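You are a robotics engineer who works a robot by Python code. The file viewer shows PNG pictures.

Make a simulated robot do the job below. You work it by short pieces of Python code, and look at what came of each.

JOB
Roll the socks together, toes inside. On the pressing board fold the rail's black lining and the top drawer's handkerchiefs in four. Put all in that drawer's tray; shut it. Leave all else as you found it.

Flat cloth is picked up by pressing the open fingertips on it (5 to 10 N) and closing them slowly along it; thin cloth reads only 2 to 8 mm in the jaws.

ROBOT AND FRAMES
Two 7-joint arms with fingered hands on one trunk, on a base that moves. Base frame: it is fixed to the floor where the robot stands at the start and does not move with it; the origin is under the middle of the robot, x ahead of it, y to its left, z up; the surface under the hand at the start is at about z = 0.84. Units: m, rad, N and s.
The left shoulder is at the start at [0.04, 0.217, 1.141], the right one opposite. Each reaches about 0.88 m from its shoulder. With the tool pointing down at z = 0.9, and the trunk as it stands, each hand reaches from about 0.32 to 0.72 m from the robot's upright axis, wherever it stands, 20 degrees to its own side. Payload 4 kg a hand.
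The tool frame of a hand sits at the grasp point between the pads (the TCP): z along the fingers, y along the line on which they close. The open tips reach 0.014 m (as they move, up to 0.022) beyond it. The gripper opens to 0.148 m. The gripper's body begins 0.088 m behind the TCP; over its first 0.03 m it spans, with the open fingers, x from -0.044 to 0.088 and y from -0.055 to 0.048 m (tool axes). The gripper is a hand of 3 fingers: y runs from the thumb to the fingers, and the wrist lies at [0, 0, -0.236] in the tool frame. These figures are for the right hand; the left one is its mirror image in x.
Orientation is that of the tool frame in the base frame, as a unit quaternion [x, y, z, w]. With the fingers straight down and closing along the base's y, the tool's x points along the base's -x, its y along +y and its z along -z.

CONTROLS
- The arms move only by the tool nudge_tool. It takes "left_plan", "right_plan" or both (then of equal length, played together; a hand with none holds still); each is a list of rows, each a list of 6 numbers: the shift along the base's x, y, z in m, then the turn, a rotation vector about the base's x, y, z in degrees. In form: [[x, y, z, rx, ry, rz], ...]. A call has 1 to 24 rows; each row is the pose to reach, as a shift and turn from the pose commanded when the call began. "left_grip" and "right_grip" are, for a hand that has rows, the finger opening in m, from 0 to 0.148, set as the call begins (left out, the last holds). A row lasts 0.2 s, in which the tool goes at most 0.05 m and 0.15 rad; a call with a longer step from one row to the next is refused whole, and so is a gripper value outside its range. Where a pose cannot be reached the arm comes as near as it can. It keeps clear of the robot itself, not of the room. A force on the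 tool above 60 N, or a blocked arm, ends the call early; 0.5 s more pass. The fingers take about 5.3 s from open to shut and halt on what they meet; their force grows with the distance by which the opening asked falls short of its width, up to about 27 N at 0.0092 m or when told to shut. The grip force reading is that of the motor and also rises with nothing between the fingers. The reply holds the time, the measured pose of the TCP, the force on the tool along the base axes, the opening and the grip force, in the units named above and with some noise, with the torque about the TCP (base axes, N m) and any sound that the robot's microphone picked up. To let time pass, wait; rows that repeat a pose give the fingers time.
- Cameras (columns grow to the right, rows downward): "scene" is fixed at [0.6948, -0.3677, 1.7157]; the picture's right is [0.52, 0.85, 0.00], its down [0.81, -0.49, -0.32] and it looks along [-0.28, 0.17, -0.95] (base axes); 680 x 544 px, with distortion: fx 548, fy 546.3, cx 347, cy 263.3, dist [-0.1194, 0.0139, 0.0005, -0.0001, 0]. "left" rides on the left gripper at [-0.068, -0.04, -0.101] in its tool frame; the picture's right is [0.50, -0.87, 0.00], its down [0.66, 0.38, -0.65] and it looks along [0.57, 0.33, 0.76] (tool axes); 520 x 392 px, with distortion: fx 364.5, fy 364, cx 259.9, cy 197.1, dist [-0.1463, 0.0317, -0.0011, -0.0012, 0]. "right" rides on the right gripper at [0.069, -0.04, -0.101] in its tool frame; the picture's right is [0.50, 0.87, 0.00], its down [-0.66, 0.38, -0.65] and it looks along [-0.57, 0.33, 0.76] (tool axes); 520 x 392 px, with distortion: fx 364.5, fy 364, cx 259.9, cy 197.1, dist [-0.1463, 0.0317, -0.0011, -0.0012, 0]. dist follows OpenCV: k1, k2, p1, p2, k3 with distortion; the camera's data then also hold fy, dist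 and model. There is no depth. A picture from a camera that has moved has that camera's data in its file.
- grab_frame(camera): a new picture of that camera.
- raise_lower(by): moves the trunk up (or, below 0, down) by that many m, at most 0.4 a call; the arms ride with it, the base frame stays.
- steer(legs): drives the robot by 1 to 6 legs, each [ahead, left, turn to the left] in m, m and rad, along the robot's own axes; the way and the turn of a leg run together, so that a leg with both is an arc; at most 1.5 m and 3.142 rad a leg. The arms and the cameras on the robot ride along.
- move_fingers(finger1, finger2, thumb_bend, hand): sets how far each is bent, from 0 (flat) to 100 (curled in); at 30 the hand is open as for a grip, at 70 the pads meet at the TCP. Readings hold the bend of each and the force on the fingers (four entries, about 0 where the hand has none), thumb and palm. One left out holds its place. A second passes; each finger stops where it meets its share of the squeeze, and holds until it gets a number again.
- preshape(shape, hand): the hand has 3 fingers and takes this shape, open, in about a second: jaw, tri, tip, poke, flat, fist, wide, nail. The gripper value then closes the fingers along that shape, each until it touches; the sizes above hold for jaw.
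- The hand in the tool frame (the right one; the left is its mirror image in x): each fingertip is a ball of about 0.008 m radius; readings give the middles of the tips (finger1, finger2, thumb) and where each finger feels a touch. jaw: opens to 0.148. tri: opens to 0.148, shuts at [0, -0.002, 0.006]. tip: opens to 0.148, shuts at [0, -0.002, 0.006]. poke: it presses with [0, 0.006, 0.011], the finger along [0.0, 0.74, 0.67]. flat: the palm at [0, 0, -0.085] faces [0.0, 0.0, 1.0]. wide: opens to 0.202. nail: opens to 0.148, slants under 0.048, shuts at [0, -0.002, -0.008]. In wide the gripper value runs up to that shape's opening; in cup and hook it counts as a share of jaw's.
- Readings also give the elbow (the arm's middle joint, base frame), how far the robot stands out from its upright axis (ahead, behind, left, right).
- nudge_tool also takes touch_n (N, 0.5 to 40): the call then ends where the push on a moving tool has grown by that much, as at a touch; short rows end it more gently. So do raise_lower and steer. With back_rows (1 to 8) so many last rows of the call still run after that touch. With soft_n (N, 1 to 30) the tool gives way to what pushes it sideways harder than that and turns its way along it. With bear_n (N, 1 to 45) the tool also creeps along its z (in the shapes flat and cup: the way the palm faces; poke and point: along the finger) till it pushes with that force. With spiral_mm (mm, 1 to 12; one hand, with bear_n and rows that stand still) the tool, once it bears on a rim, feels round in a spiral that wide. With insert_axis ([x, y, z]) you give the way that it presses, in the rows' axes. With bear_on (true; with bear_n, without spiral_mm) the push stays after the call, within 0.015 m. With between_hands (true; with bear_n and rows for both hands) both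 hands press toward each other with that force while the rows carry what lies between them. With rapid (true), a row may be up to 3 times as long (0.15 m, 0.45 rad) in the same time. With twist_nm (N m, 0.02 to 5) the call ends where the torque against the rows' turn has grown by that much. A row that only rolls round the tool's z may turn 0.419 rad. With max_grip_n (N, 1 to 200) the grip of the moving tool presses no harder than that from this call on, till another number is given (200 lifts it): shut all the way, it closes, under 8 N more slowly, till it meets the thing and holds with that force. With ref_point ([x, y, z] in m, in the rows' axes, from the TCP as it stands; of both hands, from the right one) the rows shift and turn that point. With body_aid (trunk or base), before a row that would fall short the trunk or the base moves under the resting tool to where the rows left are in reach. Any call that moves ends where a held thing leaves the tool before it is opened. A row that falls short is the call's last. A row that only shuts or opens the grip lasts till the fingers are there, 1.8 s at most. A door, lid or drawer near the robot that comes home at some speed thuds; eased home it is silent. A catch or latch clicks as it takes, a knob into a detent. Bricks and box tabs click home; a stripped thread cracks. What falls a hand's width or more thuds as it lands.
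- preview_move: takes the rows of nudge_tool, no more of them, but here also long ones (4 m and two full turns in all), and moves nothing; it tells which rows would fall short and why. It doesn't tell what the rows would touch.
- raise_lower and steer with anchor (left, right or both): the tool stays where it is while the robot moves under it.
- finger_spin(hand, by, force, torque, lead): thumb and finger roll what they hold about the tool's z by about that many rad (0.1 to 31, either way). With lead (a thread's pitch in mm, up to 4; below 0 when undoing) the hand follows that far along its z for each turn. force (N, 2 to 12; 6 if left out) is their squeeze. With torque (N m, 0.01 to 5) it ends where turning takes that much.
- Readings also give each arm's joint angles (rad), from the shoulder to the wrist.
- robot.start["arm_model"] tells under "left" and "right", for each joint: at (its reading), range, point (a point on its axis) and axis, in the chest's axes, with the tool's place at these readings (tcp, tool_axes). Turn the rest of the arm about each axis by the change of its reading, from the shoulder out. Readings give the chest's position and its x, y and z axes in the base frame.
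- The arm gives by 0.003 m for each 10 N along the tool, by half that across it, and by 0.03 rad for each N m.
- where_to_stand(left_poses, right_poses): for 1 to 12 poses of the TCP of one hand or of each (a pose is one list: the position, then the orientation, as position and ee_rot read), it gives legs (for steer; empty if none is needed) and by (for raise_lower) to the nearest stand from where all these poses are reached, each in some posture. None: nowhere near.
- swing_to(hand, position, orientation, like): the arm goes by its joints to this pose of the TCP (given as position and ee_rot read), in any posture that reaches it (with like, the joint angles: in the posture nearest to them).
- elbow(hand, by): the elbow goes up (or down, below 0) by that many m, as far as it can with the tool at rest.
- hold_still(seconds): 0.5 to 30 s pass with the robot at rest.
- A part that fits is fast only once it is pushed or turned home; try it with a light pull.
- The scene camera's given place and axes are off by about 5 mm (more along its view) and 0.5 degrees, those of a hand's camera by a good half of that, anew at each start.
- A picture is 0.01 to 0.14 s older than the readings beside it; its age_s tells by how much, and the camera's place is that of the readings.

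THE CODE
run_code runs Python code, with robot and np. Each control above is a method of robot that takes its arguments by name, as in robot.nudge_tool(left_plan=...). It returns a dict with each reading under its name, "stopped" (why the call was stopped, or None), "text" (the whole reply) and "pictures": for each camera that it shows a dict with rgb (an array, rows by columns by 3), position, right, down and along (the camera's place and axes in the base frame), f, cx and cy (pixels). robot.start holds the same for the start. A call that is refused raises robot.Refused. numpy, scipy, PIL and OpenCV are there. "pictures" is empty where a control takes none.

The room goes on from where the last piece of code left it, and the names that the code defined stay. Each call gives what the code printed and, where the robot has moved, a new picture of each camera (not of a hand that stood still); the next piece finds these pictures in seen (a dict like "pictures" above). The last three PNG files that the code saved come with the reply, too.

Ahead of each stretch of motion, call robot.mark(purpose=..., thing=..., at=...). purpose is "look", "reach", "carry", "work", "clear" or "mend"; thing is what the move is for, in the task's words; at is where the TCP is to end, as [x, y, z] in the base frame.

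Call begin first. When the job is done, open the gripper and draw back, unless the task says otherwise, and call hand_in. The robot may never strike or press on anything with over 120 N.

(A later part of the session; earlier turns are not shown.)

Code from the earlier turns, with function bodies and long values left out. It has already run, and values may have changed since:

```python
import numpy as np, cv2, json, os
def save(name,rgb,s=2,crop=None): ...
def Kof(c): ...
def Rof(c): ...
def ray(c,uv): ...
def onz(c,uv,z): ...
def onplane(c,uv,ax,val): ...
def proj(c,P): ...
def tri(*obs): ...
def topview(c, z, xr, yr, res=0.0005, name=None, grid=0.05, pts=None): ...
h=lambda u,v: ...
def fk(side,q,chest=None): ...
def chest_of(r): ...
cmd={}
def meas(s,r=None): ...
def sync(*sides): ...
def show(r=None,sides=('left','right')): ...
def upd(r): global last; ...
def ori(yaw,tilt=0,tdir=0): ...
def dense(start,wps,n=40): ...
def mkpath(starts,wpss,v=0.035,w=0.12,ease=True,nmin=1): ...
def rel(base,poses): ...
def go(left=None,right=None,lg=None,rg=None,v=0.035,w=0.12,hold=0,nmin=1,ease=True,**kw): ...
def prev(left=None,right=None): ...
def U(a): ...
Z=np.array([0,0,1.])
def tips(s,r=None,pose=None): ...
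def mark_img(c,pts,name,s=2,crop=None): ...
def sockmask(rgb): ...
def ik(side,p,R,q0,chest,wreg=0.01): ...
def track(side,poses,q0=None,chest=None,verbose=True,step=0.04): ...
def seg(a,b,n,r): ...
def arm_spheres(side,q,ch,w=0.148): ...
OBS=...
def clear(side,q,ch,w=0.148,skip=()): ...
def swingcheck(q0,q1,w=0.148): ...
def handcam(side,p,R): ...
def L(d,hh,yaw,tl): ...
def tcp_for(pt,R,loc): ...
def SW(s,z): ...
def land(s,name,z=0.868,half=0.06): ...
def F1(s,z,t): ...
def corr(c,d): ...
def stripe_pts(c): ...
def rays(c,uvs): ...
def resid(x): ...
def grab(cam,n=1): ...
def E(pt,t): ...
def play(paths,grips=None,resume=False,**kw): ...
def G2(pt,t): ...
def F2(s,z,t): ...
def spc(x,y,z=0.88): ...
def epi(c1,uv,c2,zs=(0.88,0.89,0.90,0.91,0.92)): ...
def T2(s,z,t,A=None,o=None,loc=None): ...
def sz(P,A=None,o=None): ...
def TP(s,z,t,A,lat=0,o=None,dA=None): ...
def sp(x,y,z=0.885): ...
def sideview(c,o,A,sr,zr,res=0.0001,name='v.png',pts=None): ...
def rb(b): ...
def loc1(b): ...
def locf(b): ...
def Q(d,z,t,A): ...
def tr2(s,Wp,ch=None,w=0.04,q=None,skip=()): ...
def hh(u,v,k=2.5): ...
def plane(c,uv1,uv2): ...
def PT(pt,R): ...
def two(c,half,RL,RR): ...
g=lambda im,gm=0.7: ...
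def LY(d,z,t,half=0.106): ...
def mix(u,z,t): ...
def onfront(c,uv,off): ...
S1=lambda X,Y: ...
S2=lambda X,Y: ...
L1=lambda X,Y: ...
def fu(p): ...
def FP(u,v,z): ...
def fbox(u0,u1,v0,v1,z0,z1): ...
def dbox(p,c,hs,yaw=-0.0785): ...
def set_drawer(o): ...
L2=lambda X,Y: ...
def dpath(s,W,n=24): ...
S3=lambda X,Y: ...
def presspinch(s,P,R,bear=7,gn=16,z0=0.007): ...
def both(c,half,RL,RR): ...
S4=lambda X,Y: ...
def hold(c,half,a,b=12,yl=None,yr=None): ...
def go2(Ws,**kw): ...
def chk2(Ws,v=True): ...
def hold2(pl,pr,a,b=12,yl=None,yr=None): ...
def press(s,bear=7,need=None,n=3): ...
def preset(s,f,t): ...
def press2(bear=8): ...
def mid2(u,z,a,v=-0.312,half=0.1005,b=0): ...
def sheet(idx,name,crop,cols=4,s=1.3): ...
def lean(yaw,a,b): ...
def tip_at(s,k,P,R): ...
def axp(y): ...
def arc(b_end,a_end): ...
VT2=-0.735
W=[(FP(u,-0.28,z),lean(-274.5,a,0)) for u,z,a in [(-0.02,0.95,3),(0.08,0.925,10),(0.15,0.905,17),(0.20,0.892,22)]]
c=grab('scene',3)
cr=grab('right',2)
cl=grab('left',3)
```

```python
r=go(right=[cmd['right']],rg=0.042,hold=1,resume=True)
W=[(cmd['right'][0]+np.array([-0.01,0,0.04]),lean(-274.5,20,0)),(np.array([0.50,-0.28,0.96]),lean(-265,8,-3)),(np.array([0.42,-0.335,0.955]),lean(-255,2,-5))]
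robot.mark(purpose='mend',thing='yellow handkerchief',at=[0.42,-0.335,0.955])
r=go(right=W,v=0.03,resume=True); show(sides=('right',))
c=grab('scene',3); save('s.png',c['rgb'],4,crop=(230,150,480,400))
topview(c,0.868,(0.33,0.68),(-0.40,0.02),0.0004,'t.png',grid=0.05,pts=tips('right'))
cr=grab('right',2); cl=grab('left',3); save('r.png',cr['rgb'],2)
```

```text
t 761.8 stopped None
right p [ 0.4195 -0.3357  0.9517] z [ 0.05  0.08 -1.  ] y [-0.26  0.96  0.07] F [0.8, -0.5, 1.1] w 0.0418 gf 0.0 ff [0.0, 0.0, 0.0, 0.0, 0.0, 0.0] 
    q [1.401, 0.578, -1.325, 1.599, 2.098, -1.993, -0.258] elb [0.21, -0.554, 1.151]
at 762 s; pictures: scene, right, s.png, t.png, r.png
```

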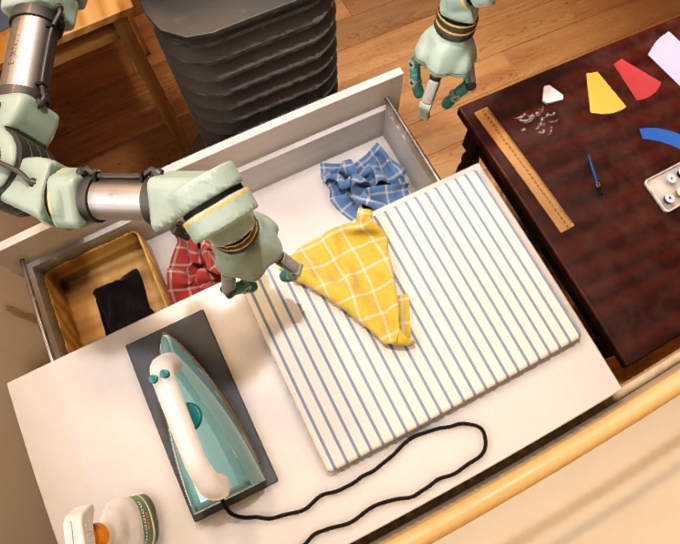

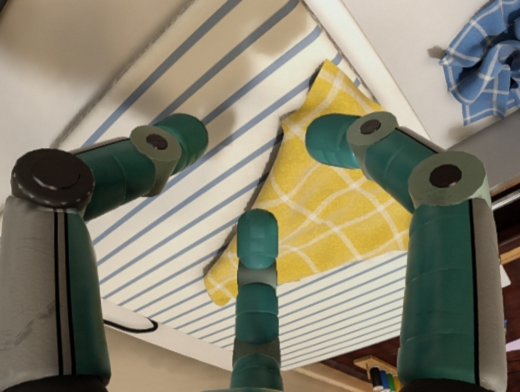

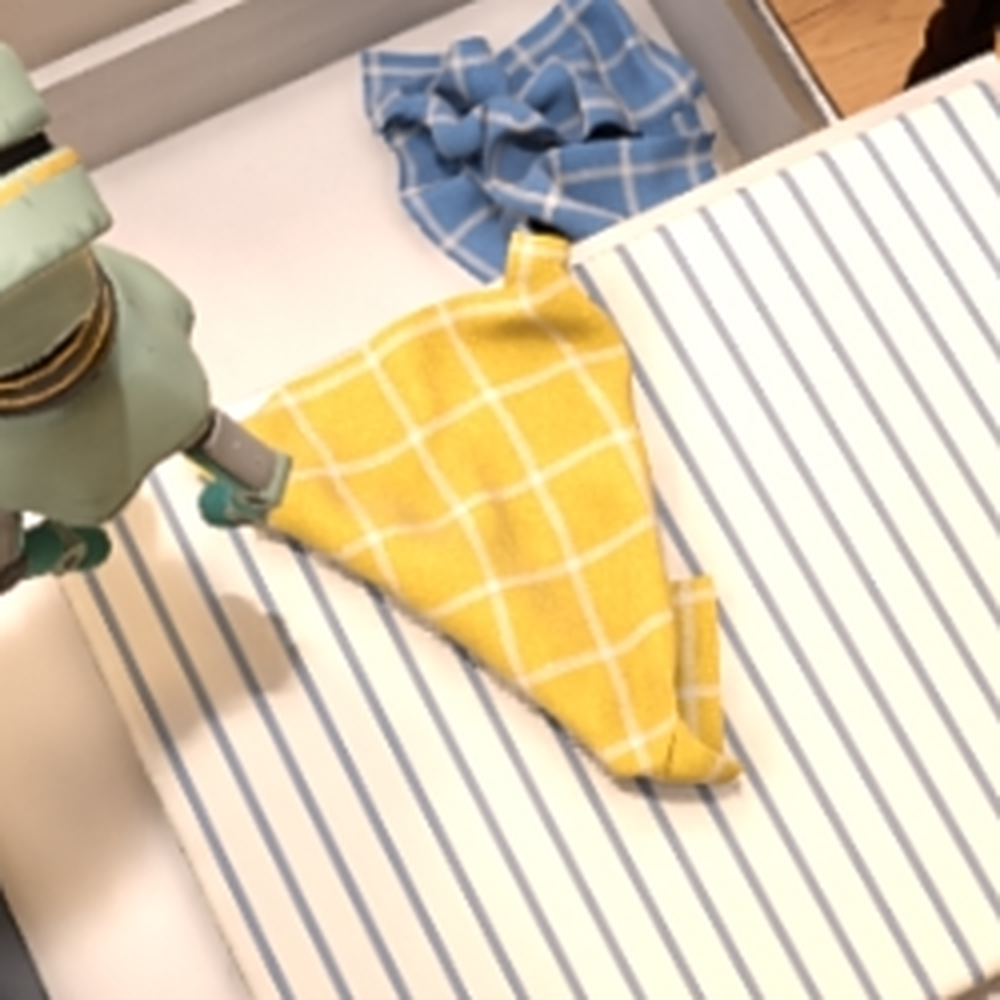

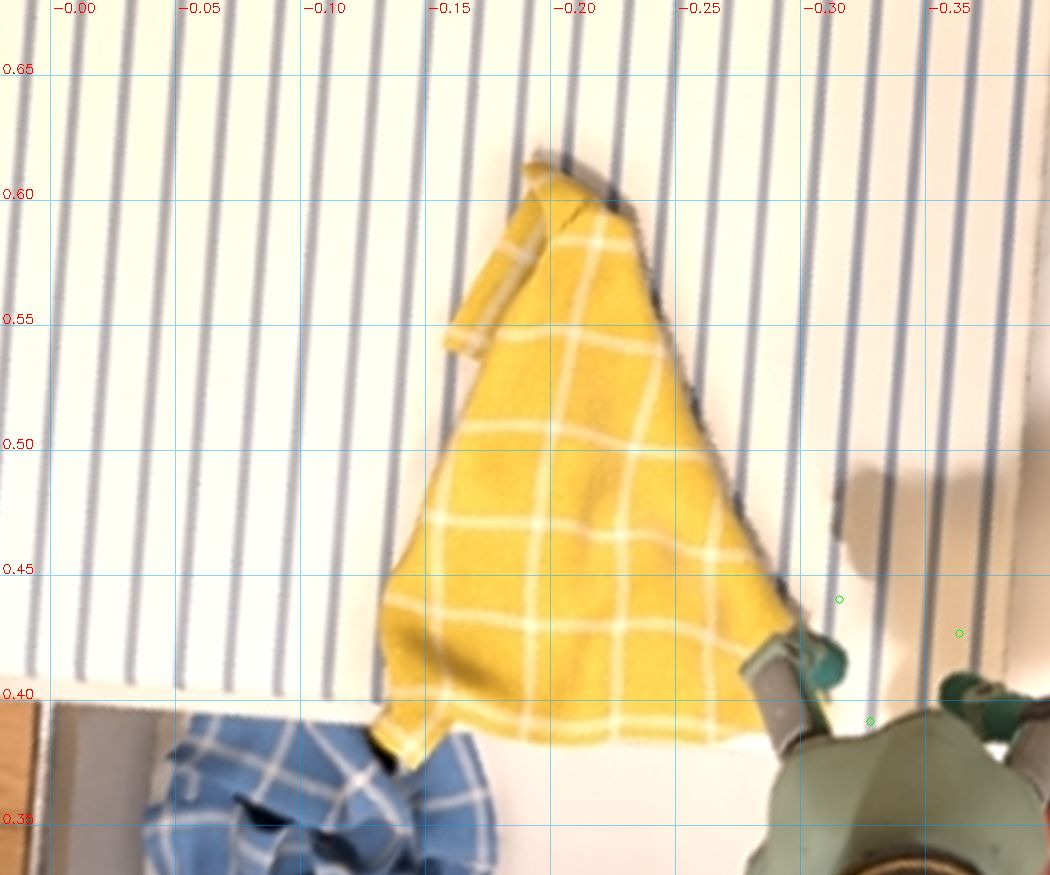

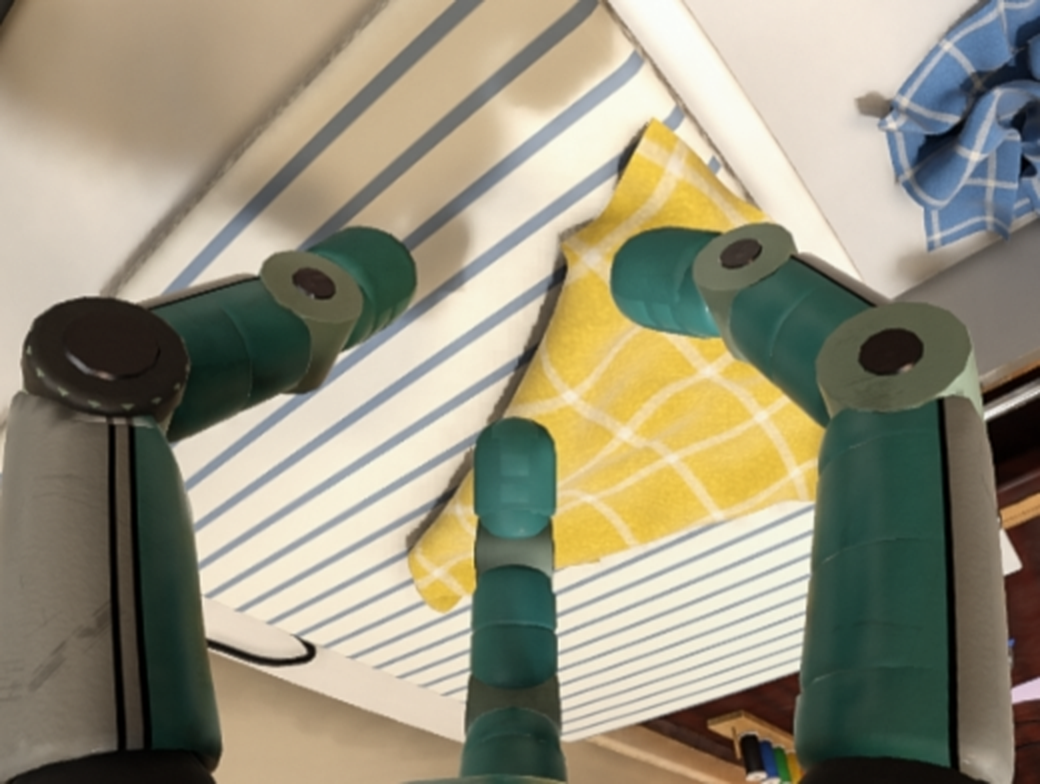

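```python
print(FP(0,-0.245,0),FP(0.016,-0.245,0),fu(np.array([0.373,-0.146,0.86])),FP(0.1,-0.19,0))
print(OBS if len(str(OBS))<3000 else list(OBS))
RCl=lean(175.5,62,0)
WL=[(np.array([0.30,-0.04,0.935]),lean(215,25,5)),(np.array([0.32,-0.115,0.895]),lean(185,52,0)),(np.array([0.345,-0.143,0.872]),RCl)]
tr2('left',WL,w=0.02); print(prev(left=WL)['text'][:30])
RDr=ori(-298,1,-118)
WR=[(np.array([0.415,-0.30,0.925]),ori(-285,1,-118)),(np.array([0.411,-0.280,0.902]),RDr)]
tr2('right',WR,w=0.04)
cr=land('right','r.png',0.864,0.13)
```

```text
[ 0.3828 -0.1442  0.    ] [ 0.3987 -0.1455  0.    ] [-0.0096 -0.2475  0.86  ] [ 0.4868 -0.0973  0.    ]
{'handle': ([0.565, -0.541, 0.92], [0.105, 0.022, 0.075]), 'iron': ([0.535, -0.538, 0.88], [0.14, 0.062, 0.04]), 'bottle': ([0.645, -0.7, 0.97], [0.06, 0.045, 0.125]), 'wall': ([0.0, -1.39, 1.2], [2, 0.5, 1.3]), 'top': ([np.float64(0.5961020823246811), np.float64(-0.3651630161967122), np.float64(0.828)], [0.23, 0.4485, 0.013000000000000012]), 'board': ([np.float64(0.5657787859270704), np.float64(-0.16416426571407203), np.float64(0.851)], [0.16799999999999998, 0.22949999999999998, 0.010000000000000009]), 'rail': ([0.783, -0.25, 1.312], [0.022, 0.5, 0.018]), 'back': ([1.35, 0, 1.3], [0.5, 2, 1.3]), 'bench': ([-0.7, -0.58, 0.4], [0.33, 0.29, 0.38]), 'side': ([0.55, 0.7, 0.37], [0.32, 0.51, 0.38]), 'body': ([np.float64(0.6059535670184205), np.float64(-0.36744298315459034), np.float64(0.3)], [0.22, 0.44, 0.3]), 'panel': ([np.float64(0.09599112126606169), np.float64(-0.3278096143566642), np.float64(0.7044999999999999)], [0.00849999999999998, 0.4345, 0.10949999999999999]), 'dfront': ([np.float64(0.110446422605192), np.float64(-0.328947271244718), np.float64(0.669)], [0.006000000000000005, 0.40449999999999997, 0.059]), 'dleft': ([np.float64(0.276794670973577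), np.float64(0.05769307877681051), np.float64(0.6839999999999999)], [0.14150000000000001, 0.006000000000000002, 0.07400000000000001]), 'dright': ([np.float64(0.21426277167848462), np.float64(-0.7368500362084924), np.float64(0.6839999999999999)], [0.14150000000000001, 0.006000000000000005, 0.07400000000000001]), 'dfloor': ([np.float64(0.24552872132603082), np.float64(-0.339578478715841), np.float64(0.6185)], [0.14150000000000001, 0.40449999999999997, 0.008500000000000008]), 'trayL': ([np.float64(0.2673620417497748), np.float64(-0.5273704011174025), np.float64(0.667)], [0.156, 0.0040000000000000036, 0.03999999999999998]), 'trayR': ([np.float64(0.25190559989138933), np.float64(-0.7237631158628288), np.float64(0.667)], [0.156, 0.0040000000000000036, 0.03999999999999998]), 'trayF': ([np.float64(0.10818084518887444), np.float64(-0.6126440586057501), np.float64(0.667)], [0.0040000000000000036, 0.10149999999999998, 0.03999999999999998]), 'trayB': ([np.float64(0.4112437146437453), np.float64(-0.636495623707015), np.float64(0.667)], [0.003999999999999997, 0.10149999999999998, 0.03999999999999998])}
[ 0.3  -0.04  0.94] err 0.000 0.0 q [ 1.51  0.68 -1.72  2.48 -2.77  1.84  1.95] elb [0.26 0.26 1.17] wr [ 0.2  -0.01  1.15]
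       [('board', 0.108), ('top', 0.111), ('panel', 0.167)]
[ 0.32 -0.12  0.9 ] err 0.012 7.1 q [ 1.97 -0.31 -2.55  2.31 -2.84  1.63  2.6 ] elb [ 0.26 -0.07  1.31] wr [ 0.14 -0.13  1.06]
       [('top', 0.073), ('board', 0.073), ('panel', 0.147)]
[ 0.34 -0.14  0.87] err 0.020 11.4 q [ 1.86 -0.38 -2.55  2.12 -2.84  1.75  2.33] elb [ 0.26 -0.1   1.27] wr [ 0.15 -0.18  1.02]
       [('top', 0.04), ('board', 0.044), ('panel', 0.125)]
left hand would fall short: row 2, 3 (row 2: joint 4, 5 at its end (1 is at the shoulder); short by 0.058 m and 0.489 rad; another posture of the arm reaches the last pose; with body_aid the robot looks for a place from which the rows are in reach)
left fingertips at the last pose, as now bent (base frame): [[0.345, -0.118, 0.857], [0.341, -0.166, 0.857], [0.362, -0.144, 0.894]]
left hand would fall short: ro
[ 0.42 -0.3   0.92] err 0.000 0.0 q [ 1.44  0.47 -1.48  1.53  2.08 -1.93  0.29] elb [ 0.23 -0.52  1.16] wr [ 0.41 -0.3   1.16]
       [('board', 0.049), ('top', 0.069), ('iron', 0.112)]
[ 0.41 -0.28  0.9 ] err 0.000 0.0 q [ 1.42  0.43 -1.52  1.53  2.03 -1.86  0.53] elb [ 0.24 -0.5   1.15] wr [ 0.41 -0.28  1.14]
       [('board', 0.026), ('top', 0.046), ('iron', 0.131)]
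at 762 s; pictures: scene, r.png
```

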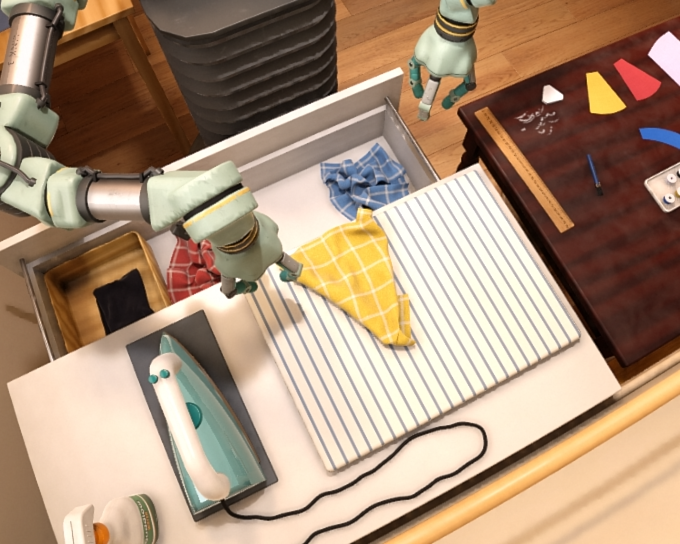

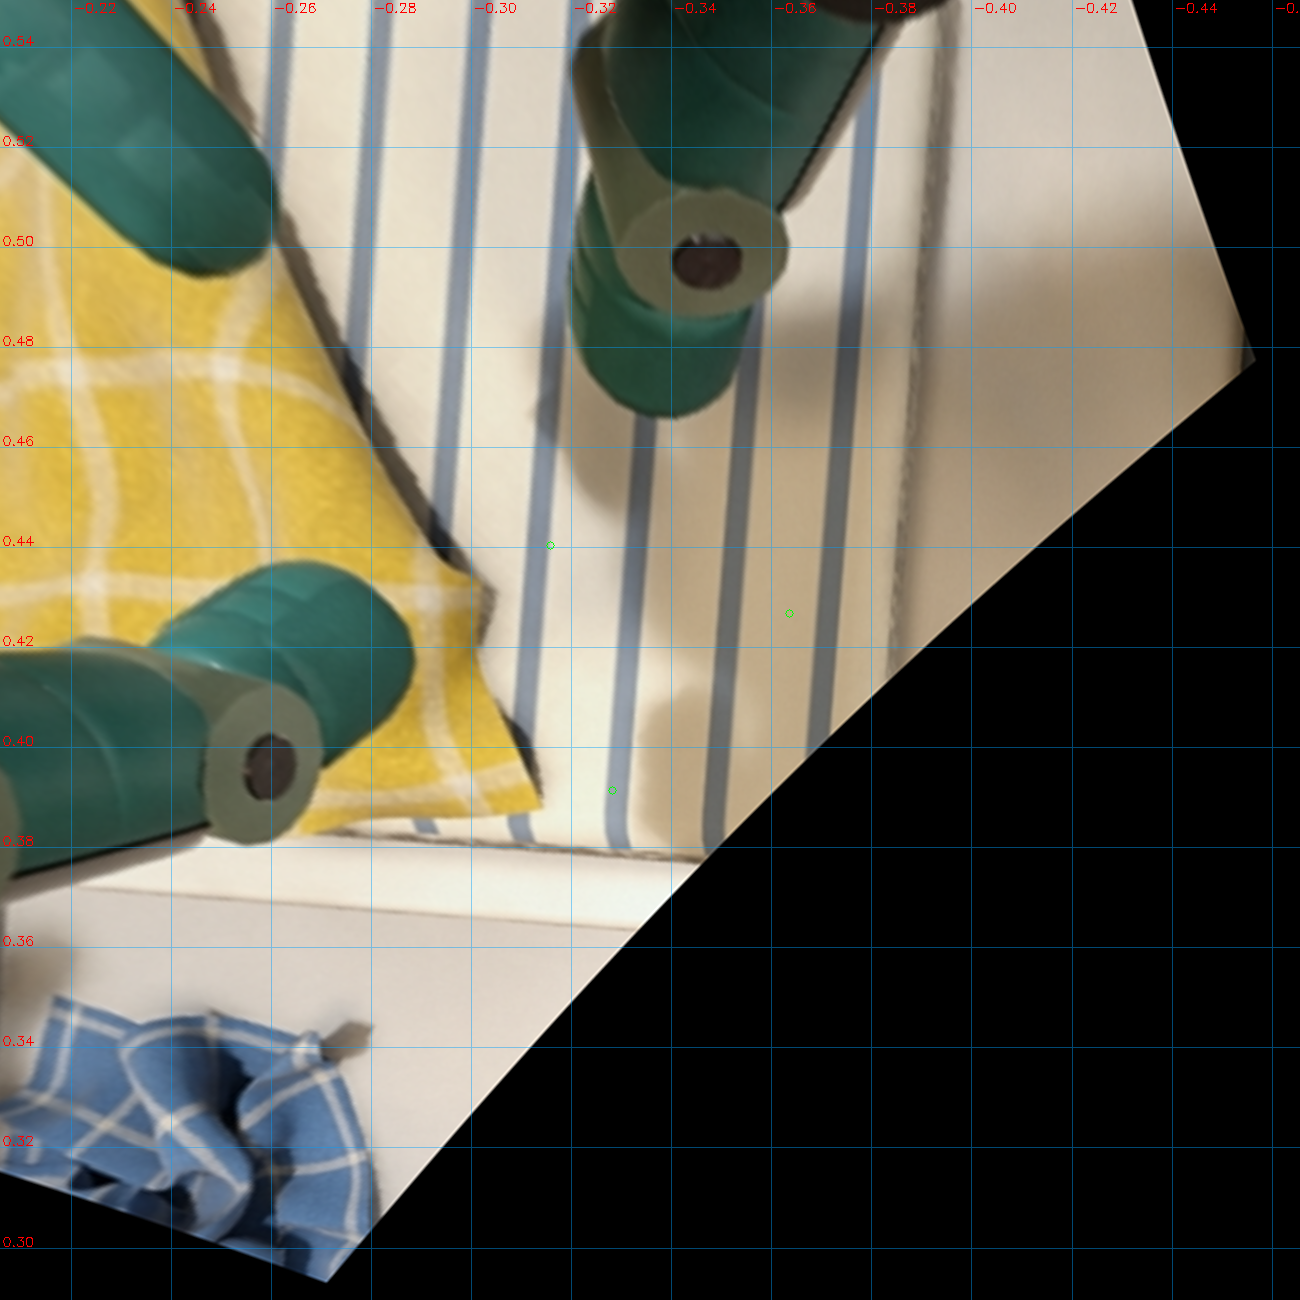

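```python
RD=ori(-304,1,-124); d=np.array([np.cos(np.radians(56)),np.sin(np.radians(56)),0])
PD=np.array([0.388,-0.314,0.875])+d*0.048
robot.mark(purpose='mend',thing='yellow handkerchief',at=list(map(float,PD)))
r=go(right=[(np.array([0.417,-0.30,0.928]),ori(-285,1,-118)),(PD+Z*0.025,RD)],v=0.03,w=0.14)
preset('right',66,52)
cr=land('right','r.png',0.864,0.06); print(tips('right').round(4))
```

```text
right [66.0, 66.0, 52.0] [[0.0145, 0.0078, 0.0057], [-0.0144, 0.0078, 0.0064], [0.0002, -0.0408, 0.0055]]
[[ 0.4073 -0.2606  0.8907]
 [ 0.4313 -0.2767  0.8902]
 [ 0.392  -0.3089  0.8902]]
at 765 s; pictures: scene, right, r.png
```

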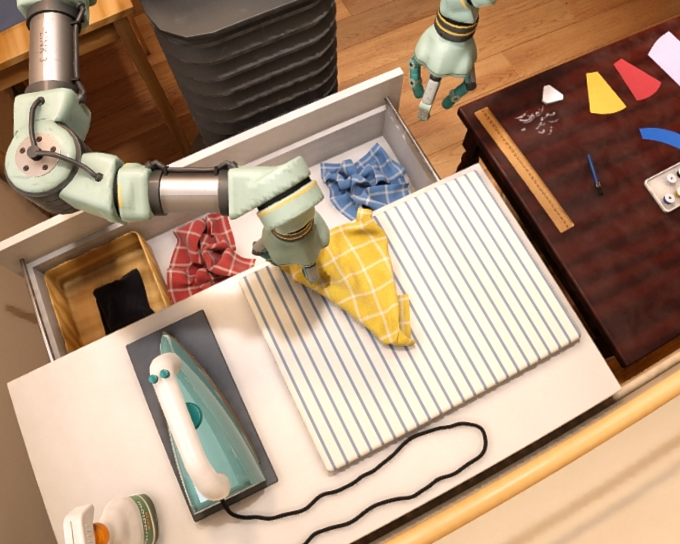

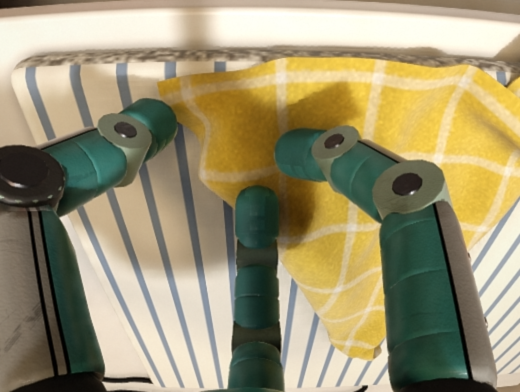

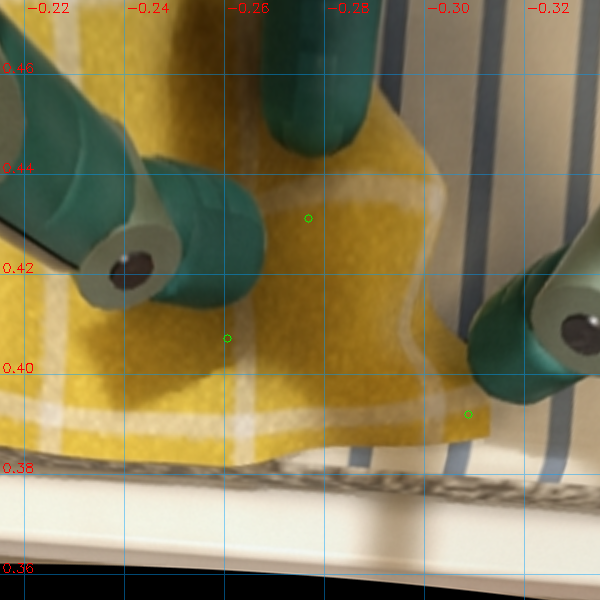

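```python
PD2=PD+d*0.003
r=go(right=[(PD2+Z*0.006,RD)],v=0.012,touch_n=5,resume=True)
r=press('right',8); print(r['right_position'],r['right_ft_force'])
r=go(right=[cmd['right']],rg=0,hold=6,bear_n=8,max_grip_n=15)
print('shut',r['right_position'],r['right_ft_force'],r['right_width'],r['right_grasp_force'])
W=[(PD2+np.array([0,0,0.03]),RD)]
r=go(right=W,v=0.012,resume=True); print(r['right_width'],r['right_grasp_force'])
cr=grab('right',2); save('r0.png',cr['rgb'],2)
if r['right_width']>0.003:
    W=[(np.array([0.39,-0.27,0.98]),ori(-298,3,170)),(np.array([0.33,-0.26,1.05]),ori(-290,10,180)),(np.array([0.285,-0.25,1.07]),ori(-285,14,200))]
    tr2('right',W,w=0); 
    if 'every row' in prev(right=W)['text']:
        r=go(right=W,v=0.025,resume=True); show(sides=('right',))
c=grab('scene',3); save('s.png',c['rgb'],4,crop=(150,70,400,320)); cl=grab('left',3); save('l.png',cl['rgb'],2)
```

```text
[0.4164, -0.2719, 0.8773] [-1.3, -1.5, 7.7]
shut [0.4162, -0.2704, 0.8787] [-0.9, -0.9, 8.4] 0.0 15.6
0.0 15.1
at 777 s; pictures: scene, right, r0.png, s.png, l.png
```

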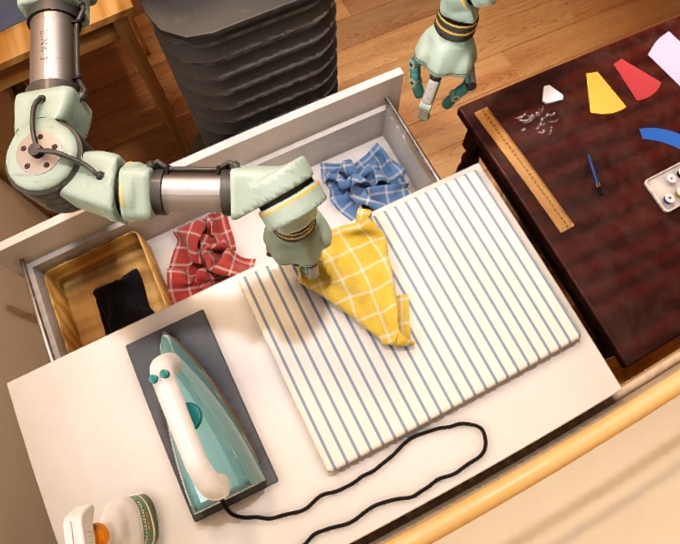

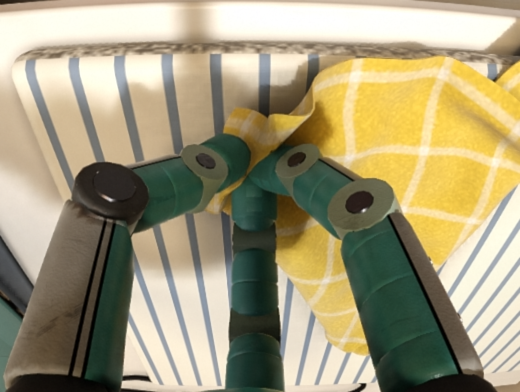

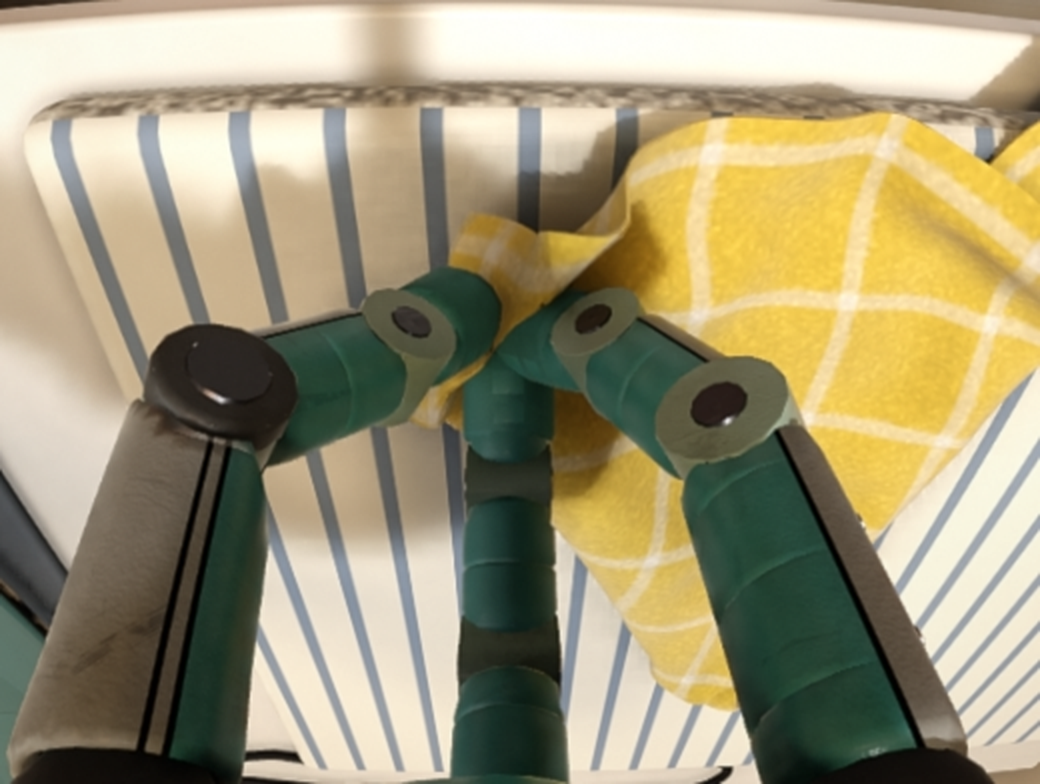

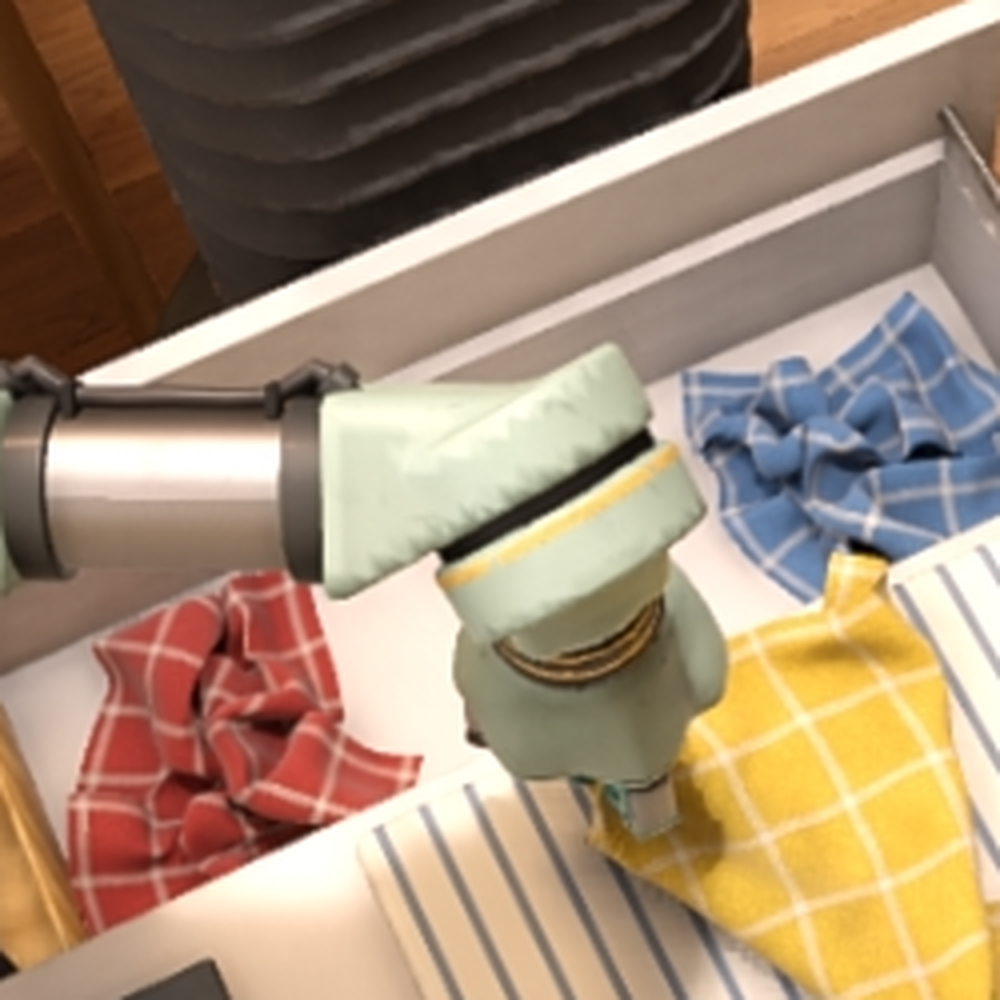

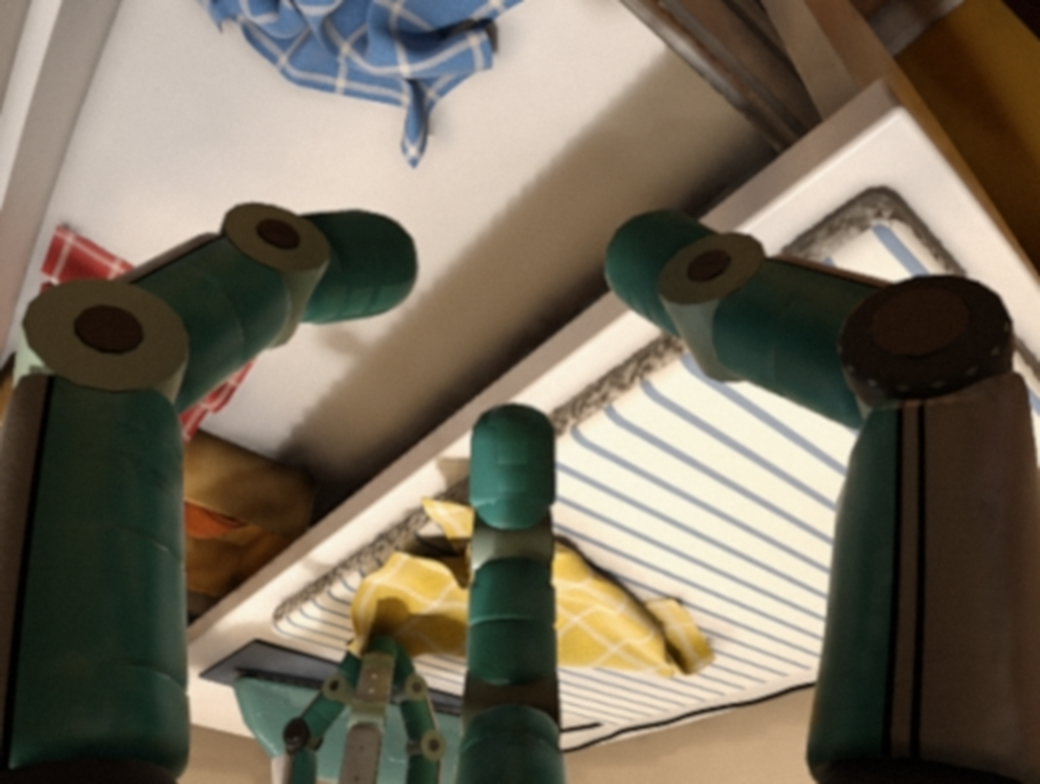

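```python
W=[(np.array([0.39,-0.27,0.98]),ori(-298,3,170)),(np.array([0.33,-0.26,1.05]),ori(-290,10,180)),(np.array([0.285,-0.25,1.07]),ori(-285,14,220))]
tr2('right',W,w=0); 
if 'every row' in prev(right=W)['text']:
    r=go(right=W,v=0.025,resume=True); show(sides=('right',))
c=grab('scene',3); save('s.png',c['rgb'],4,crop=(150,70,400,320)); cl=grab('left',3); save('l.png',cl['rgb'],2)
```

```text
[ 0.39 -0.27  0.98] err 0.000 0.0 q [ 1.61  0.45 -1.57  1.69  2.17 -1.91  0.69] elb [ 0.24 -0.51  1.21] wr [ 0.38 -0.27  1.22]
       [('board', 0.104), ('top', 0.124), ('iron', 0.175)]
[ 0.33 -0.26  1.05] err 0.000 0.0 q [ 1.78  0.51 -1.55  2.02  2.23 -1.92  0.82] elb [ 0.22 -0.53  1.27] wr [ 0.29 -0.26  1.28]
       [('board', 0.182), ('top', 0.198), ('iron', 0.235)]
[ 0.28 -0.25  1.07] err 0.000 0.0 q [ 1.76  0.61 -1.43  2.2   2.24 -1.82  0.8 ] elb [ 0.2  -0.56  1.26] wr [ 0.24 -0.29  1.3 ]
       [('board', 0.218), ('top', 0.23), ('wall', 0.262)]
every row is in reach
right fingertips at the last pose, as now bent (base frame): [[0.284, -0.248, 1.06], [0.294, -0.25, 1.061], [0.283, -0.263, 1.058]]
t 782.6 stopped None
right p [ 0.2853 -0.2518  1.0662] z [ 0.18  0.15 -0.97] y [0.24 0.95 0.19] F [0.8, -1.9, 1.0] w 0.0 gf 14.8 ff [0.0, 0.0, 0.0, 0.0, 0.0, 0.0] 
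    q [1.766, 0.609, -1.436, 2.211, 2.238, -1.826, 0.81] elb [0.201, -0.563, 1.262]
at 786 s; pictures: scene, right, s.png, l.png
```

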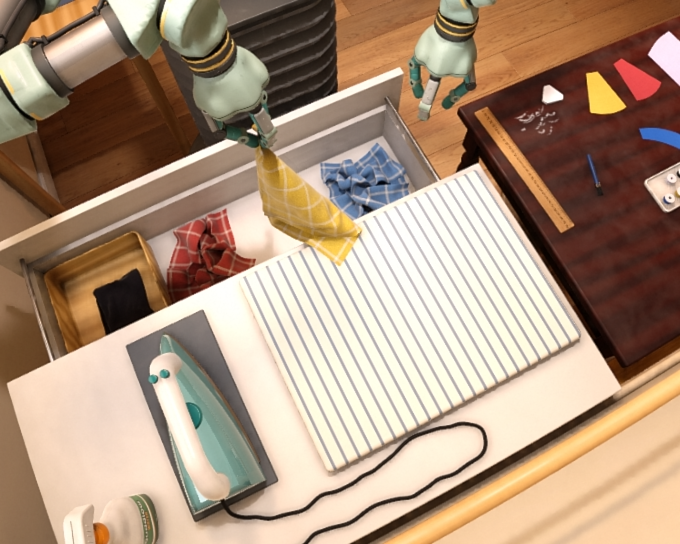

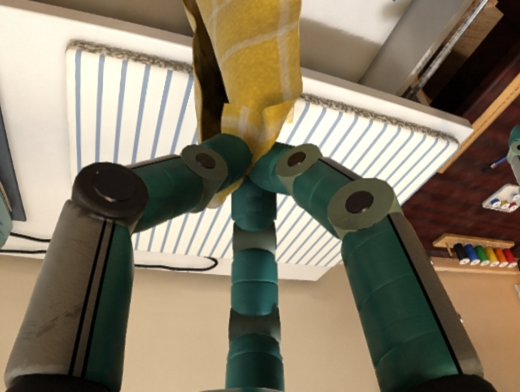

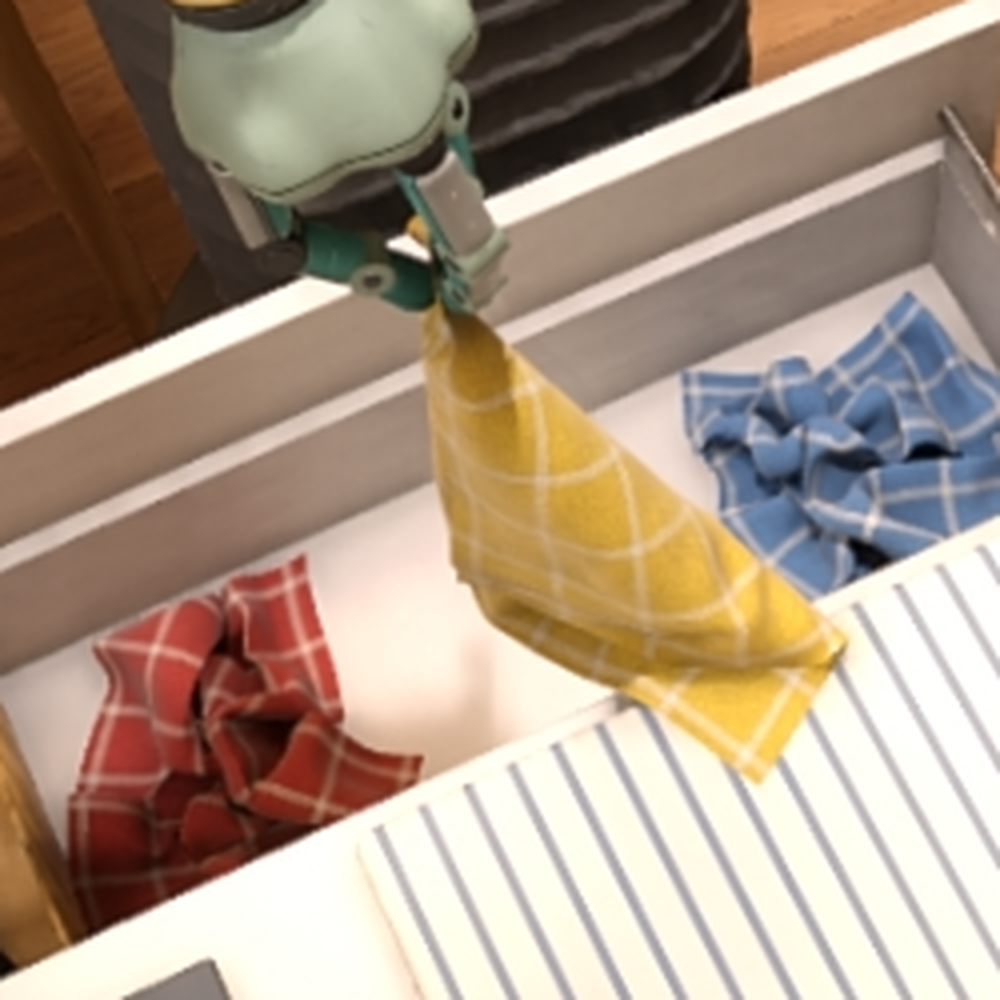

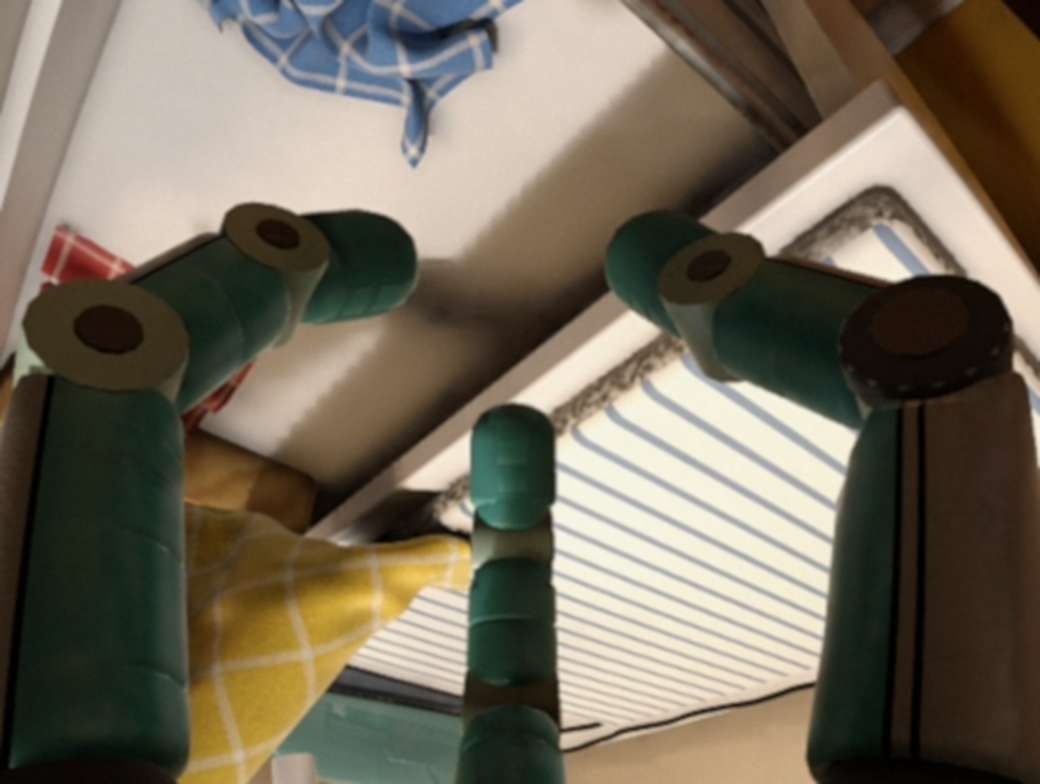

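```python
WR=[(np.array([0.255,-0.25,1.125]),ori(-315,20,235)),(np.array([0.245,-0.25,1.15]),ori(-345,22,245)),(np.array([0.285,-0.245,1.11]),ori(-368,18,255))]
WL=[(np.array([0.285,0.03,0.95]),ori(243,14,125)),(np.array([0.255,-0.01,0.945]),ori(240,20,135)),(np.array([0.215,-0.07,0.935]),ori(235,27,140))]
ok=chk2(list(zip(WL,WR)))
print(ok)
```

```text
[0.28 0.03 0.95] err 0.000 0.0 q [ 1.4   0.98 -1.43  2.36 -2.27  1.71  2.03] elb [0.19 0.35 1.16] wr [0.25 0.08 1.18]
       [('top', 0.139), ('dleft', 0.177), ('panel', 0.183)]
[ 0.26 -0.01  0.94] err 0.007 2.2 q [ 1.45  0.9  -1.54  2.49 -2.4   1.64  2.25] elb [0.21 0.33 1.17] wr [0.21 0.05 1.17]
       [('top', 0.15), ('panel', 0.164), ('dleft', 0.18)]
[ 0.22 -0.07  0.94] err 0.030 9.1 q [ 2.    0.44 -2.3   2.49 -2.42  1.    2.98] elb [0.27 0.19 1.32] wr [ 0.19 -0.02  1.15]
       [('panel', 0.144), ('top', 0.153), ('dleft', 0.202)]
[ 0.26 -0.25  1.12] err 0.000 0.0 q [ 1.92  0.71 -1.42  2.26  2.33 -1.66  1.24] elb [ 0.17 -0.59  1.3 ] wr [ 0.21 -0.32  1.35]
       [('wall', 0.232), ('top', 0.291), ('iron', 0.315)]
[ 0.24 -0.25  1.15] err 0.000 0.0 q [ 2.03  0.75 -1.49  2.23  2.42 -1.55  1.64] elb [ 0.14 -0.6   1.33] wr [ 0.21 -0.33  1.37]
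       [('wall', 0.22), ('top', 0.317), ('iron', 0.325)]
[ 0.28 -0.24  1.11] err 0.000 0.0 q [ 1.99  0.67 -1.64  2.08  2.39 -1.5   1.89] elb [ 0.17 -0.58  1.32] wr [ 0.27 -0.32  1.33]
       [('wall', 0.244), ('top', 0.266), ('iron', 0.28)]
left hand would fall short: row 2, 3 (row 2: joint 4 at its end (1 is at the shoulder); short by 0.012 m and 0.035 rad; the last pose is in reach with the trunk moved by -0.25 m; with body_aid the robot looks for a place from which the rows are in reach)
left fingertips at the last pose, as now bent (base frame): [[0.19, -0.071, 0.92], [0.226, -0.095, 0.941], [0.233, -0.049, 0.929]]
right fingertips at the last pose, as now bent (base frame): [[0.288, -0.242, 1.101], [0.287, -0.252, 1.098], [0.274, -0.244, 1.1]]
False
at 789 s; pictures: scene
```

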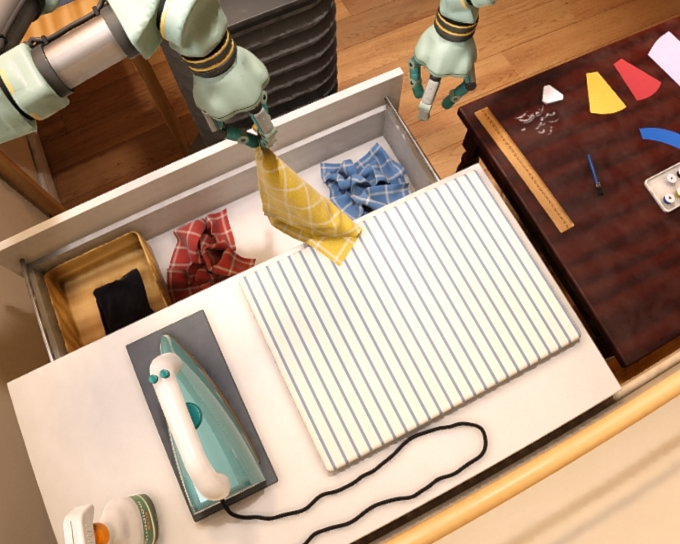

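```python
WR=[(np.array([0.255,-0.25,1.125]),ori(-325,20,235)),(np.array([0.25,-0.255,1.15]),ori(-368,22,245)),(np.array([0.305,-0.265,1.11]),ori(-410,16,255))]
WL=[(np.array([0.30,0.02,0.95]),ori(230,16,105)),(np.array([0.305,-0.02,0.945]),ori(210,24,98)),(np.array([0.305,-0.075,0.935]),ori(190,30,92))]
ok=chk2(list(zip(WL,WR)))
print(ok)
if ok:
    robot.mark(purpose='mend',thing='yellow handkerchief',at=[0.305,-0.18,0.89])
    r=go(left=WL,right=WR,lg=0.034,v=0.025,w=0.11,resume=True); show()
    c=grab('scene',3); save('s.png',c['rgb'],4,crop=(150,70,400,320)); cl=grab('left',3); save('l.png',cl['rgb'],2); cr=grab('right',2); save('r.png',cr['rgb'],2)
```

```text
[0.3  0.02 0.95] err 0.000 0.0 q [ 1.4   0.98 -1.43  2.25 -2.14  1.62  1.73] elb [0.19 0.35 1.16] wr [0.28 0.08 1.18]
       [('top', 0.127), ('dleft', 0.178), ('panel', 0.193)]
[ 0.3  -0.02  0.94] err 0.000 0.0 q [ 1.34  0.94 -1.41  2.21 -2.06  1.44  1.44] elb [0.2  0.34 1.15] wr [0.29 0.07 1.16]
       [('top', 0.117), ('dleft', 0.183), ('panel', 0.191)]
[ 0.3  -0.08  0.94] err 0.000 0.0 q [ 1.3   0.84 -1.42  2.16 -2.03  1.31  1.17] elb [0.22 0.31 1.13] wr [0.3  0.04 1.14]
       [('top', 0.107), ('panel', 0.189), ('dleft', 0.195)]
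[ 0.26 -0.25  1.12] err 0.000 0.0 q [ 1.95  0.71 -1.46  2.26  2.33 -1.63  1.39] elb [ 0.16 -0.59  1.31] wr [ 0.21 -0.32  1.35]
       [('wall', 0.231), ('top', 0.291), ('iron', 0.313)]
[ 0.25 -0.26  1.15] err 0.000 0.0 q [ 2.09  0.76 -1.58  2.21  2.42 -1.49  1.97] elb [ 0.14 -0.6   1.34] wr [ 0.21 -0.34  1.37]
       [('wall', 0.216), ('top', 0.315), ('iron', 0.317)]
[ 0.3  -0.26  1.11] err 0.000 0.0 q [ 2.11  0.66 -1.82  2.    2.44 -1.43  2.46] elb [ 0.16 -0.57  1.35] wr [ 0.29 -0.33  1.34]
       [('wall', 0.246), ('top', 0.261), ('iron', 0.272)]
every row is in reach
left fingertips at the last pose, as now bent (base frame): [[0.286, -0.059, 0.919], [0.294, -0.1, 0.943], [0.332, -0.073, 0.928]]
right fingertips at the last pose, as now bent (base frame): [[0.309, -0.265, 1.1], [0.302, -0.271, 1.098], [0.298, -0.257, 1.103]]
True
t 796.6 stopped None
left p [ 0.3042 -0.0745  0.9357] z [ 0.02 -0.5  -0.87] y [-0.99 -0.16  0.07] F [0.0, 0.4, 1.5] w 0.0331 gf 0.0 ff [0.0, 0.1, 0.0, 0.0, 0.1, 0.1] 
    q [1.293, 0.846, -1.403, 2.182, -2.046, 1.328, 1.18] elb [0.217, 0.31, 1.129]
right p [ 0.305  -0.2668  1.1068] z [ 0.07  0.27 -0.96] y [ 0.65 -0.74 -0.16] F [0.2, -1.5, 1.2] w 0.0 gf 15.0 ff [0.1, 0.1, 0.0, 0.0, 0.0, 0.0] 
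    q [2.124, 0.667, -1.836, 2.012, 2.436, -1.412, 2.45] elb [0.153, -0.578, 1.35]
at 799 s; pictures: scene, right, left, s.png, l.png, r.png
```

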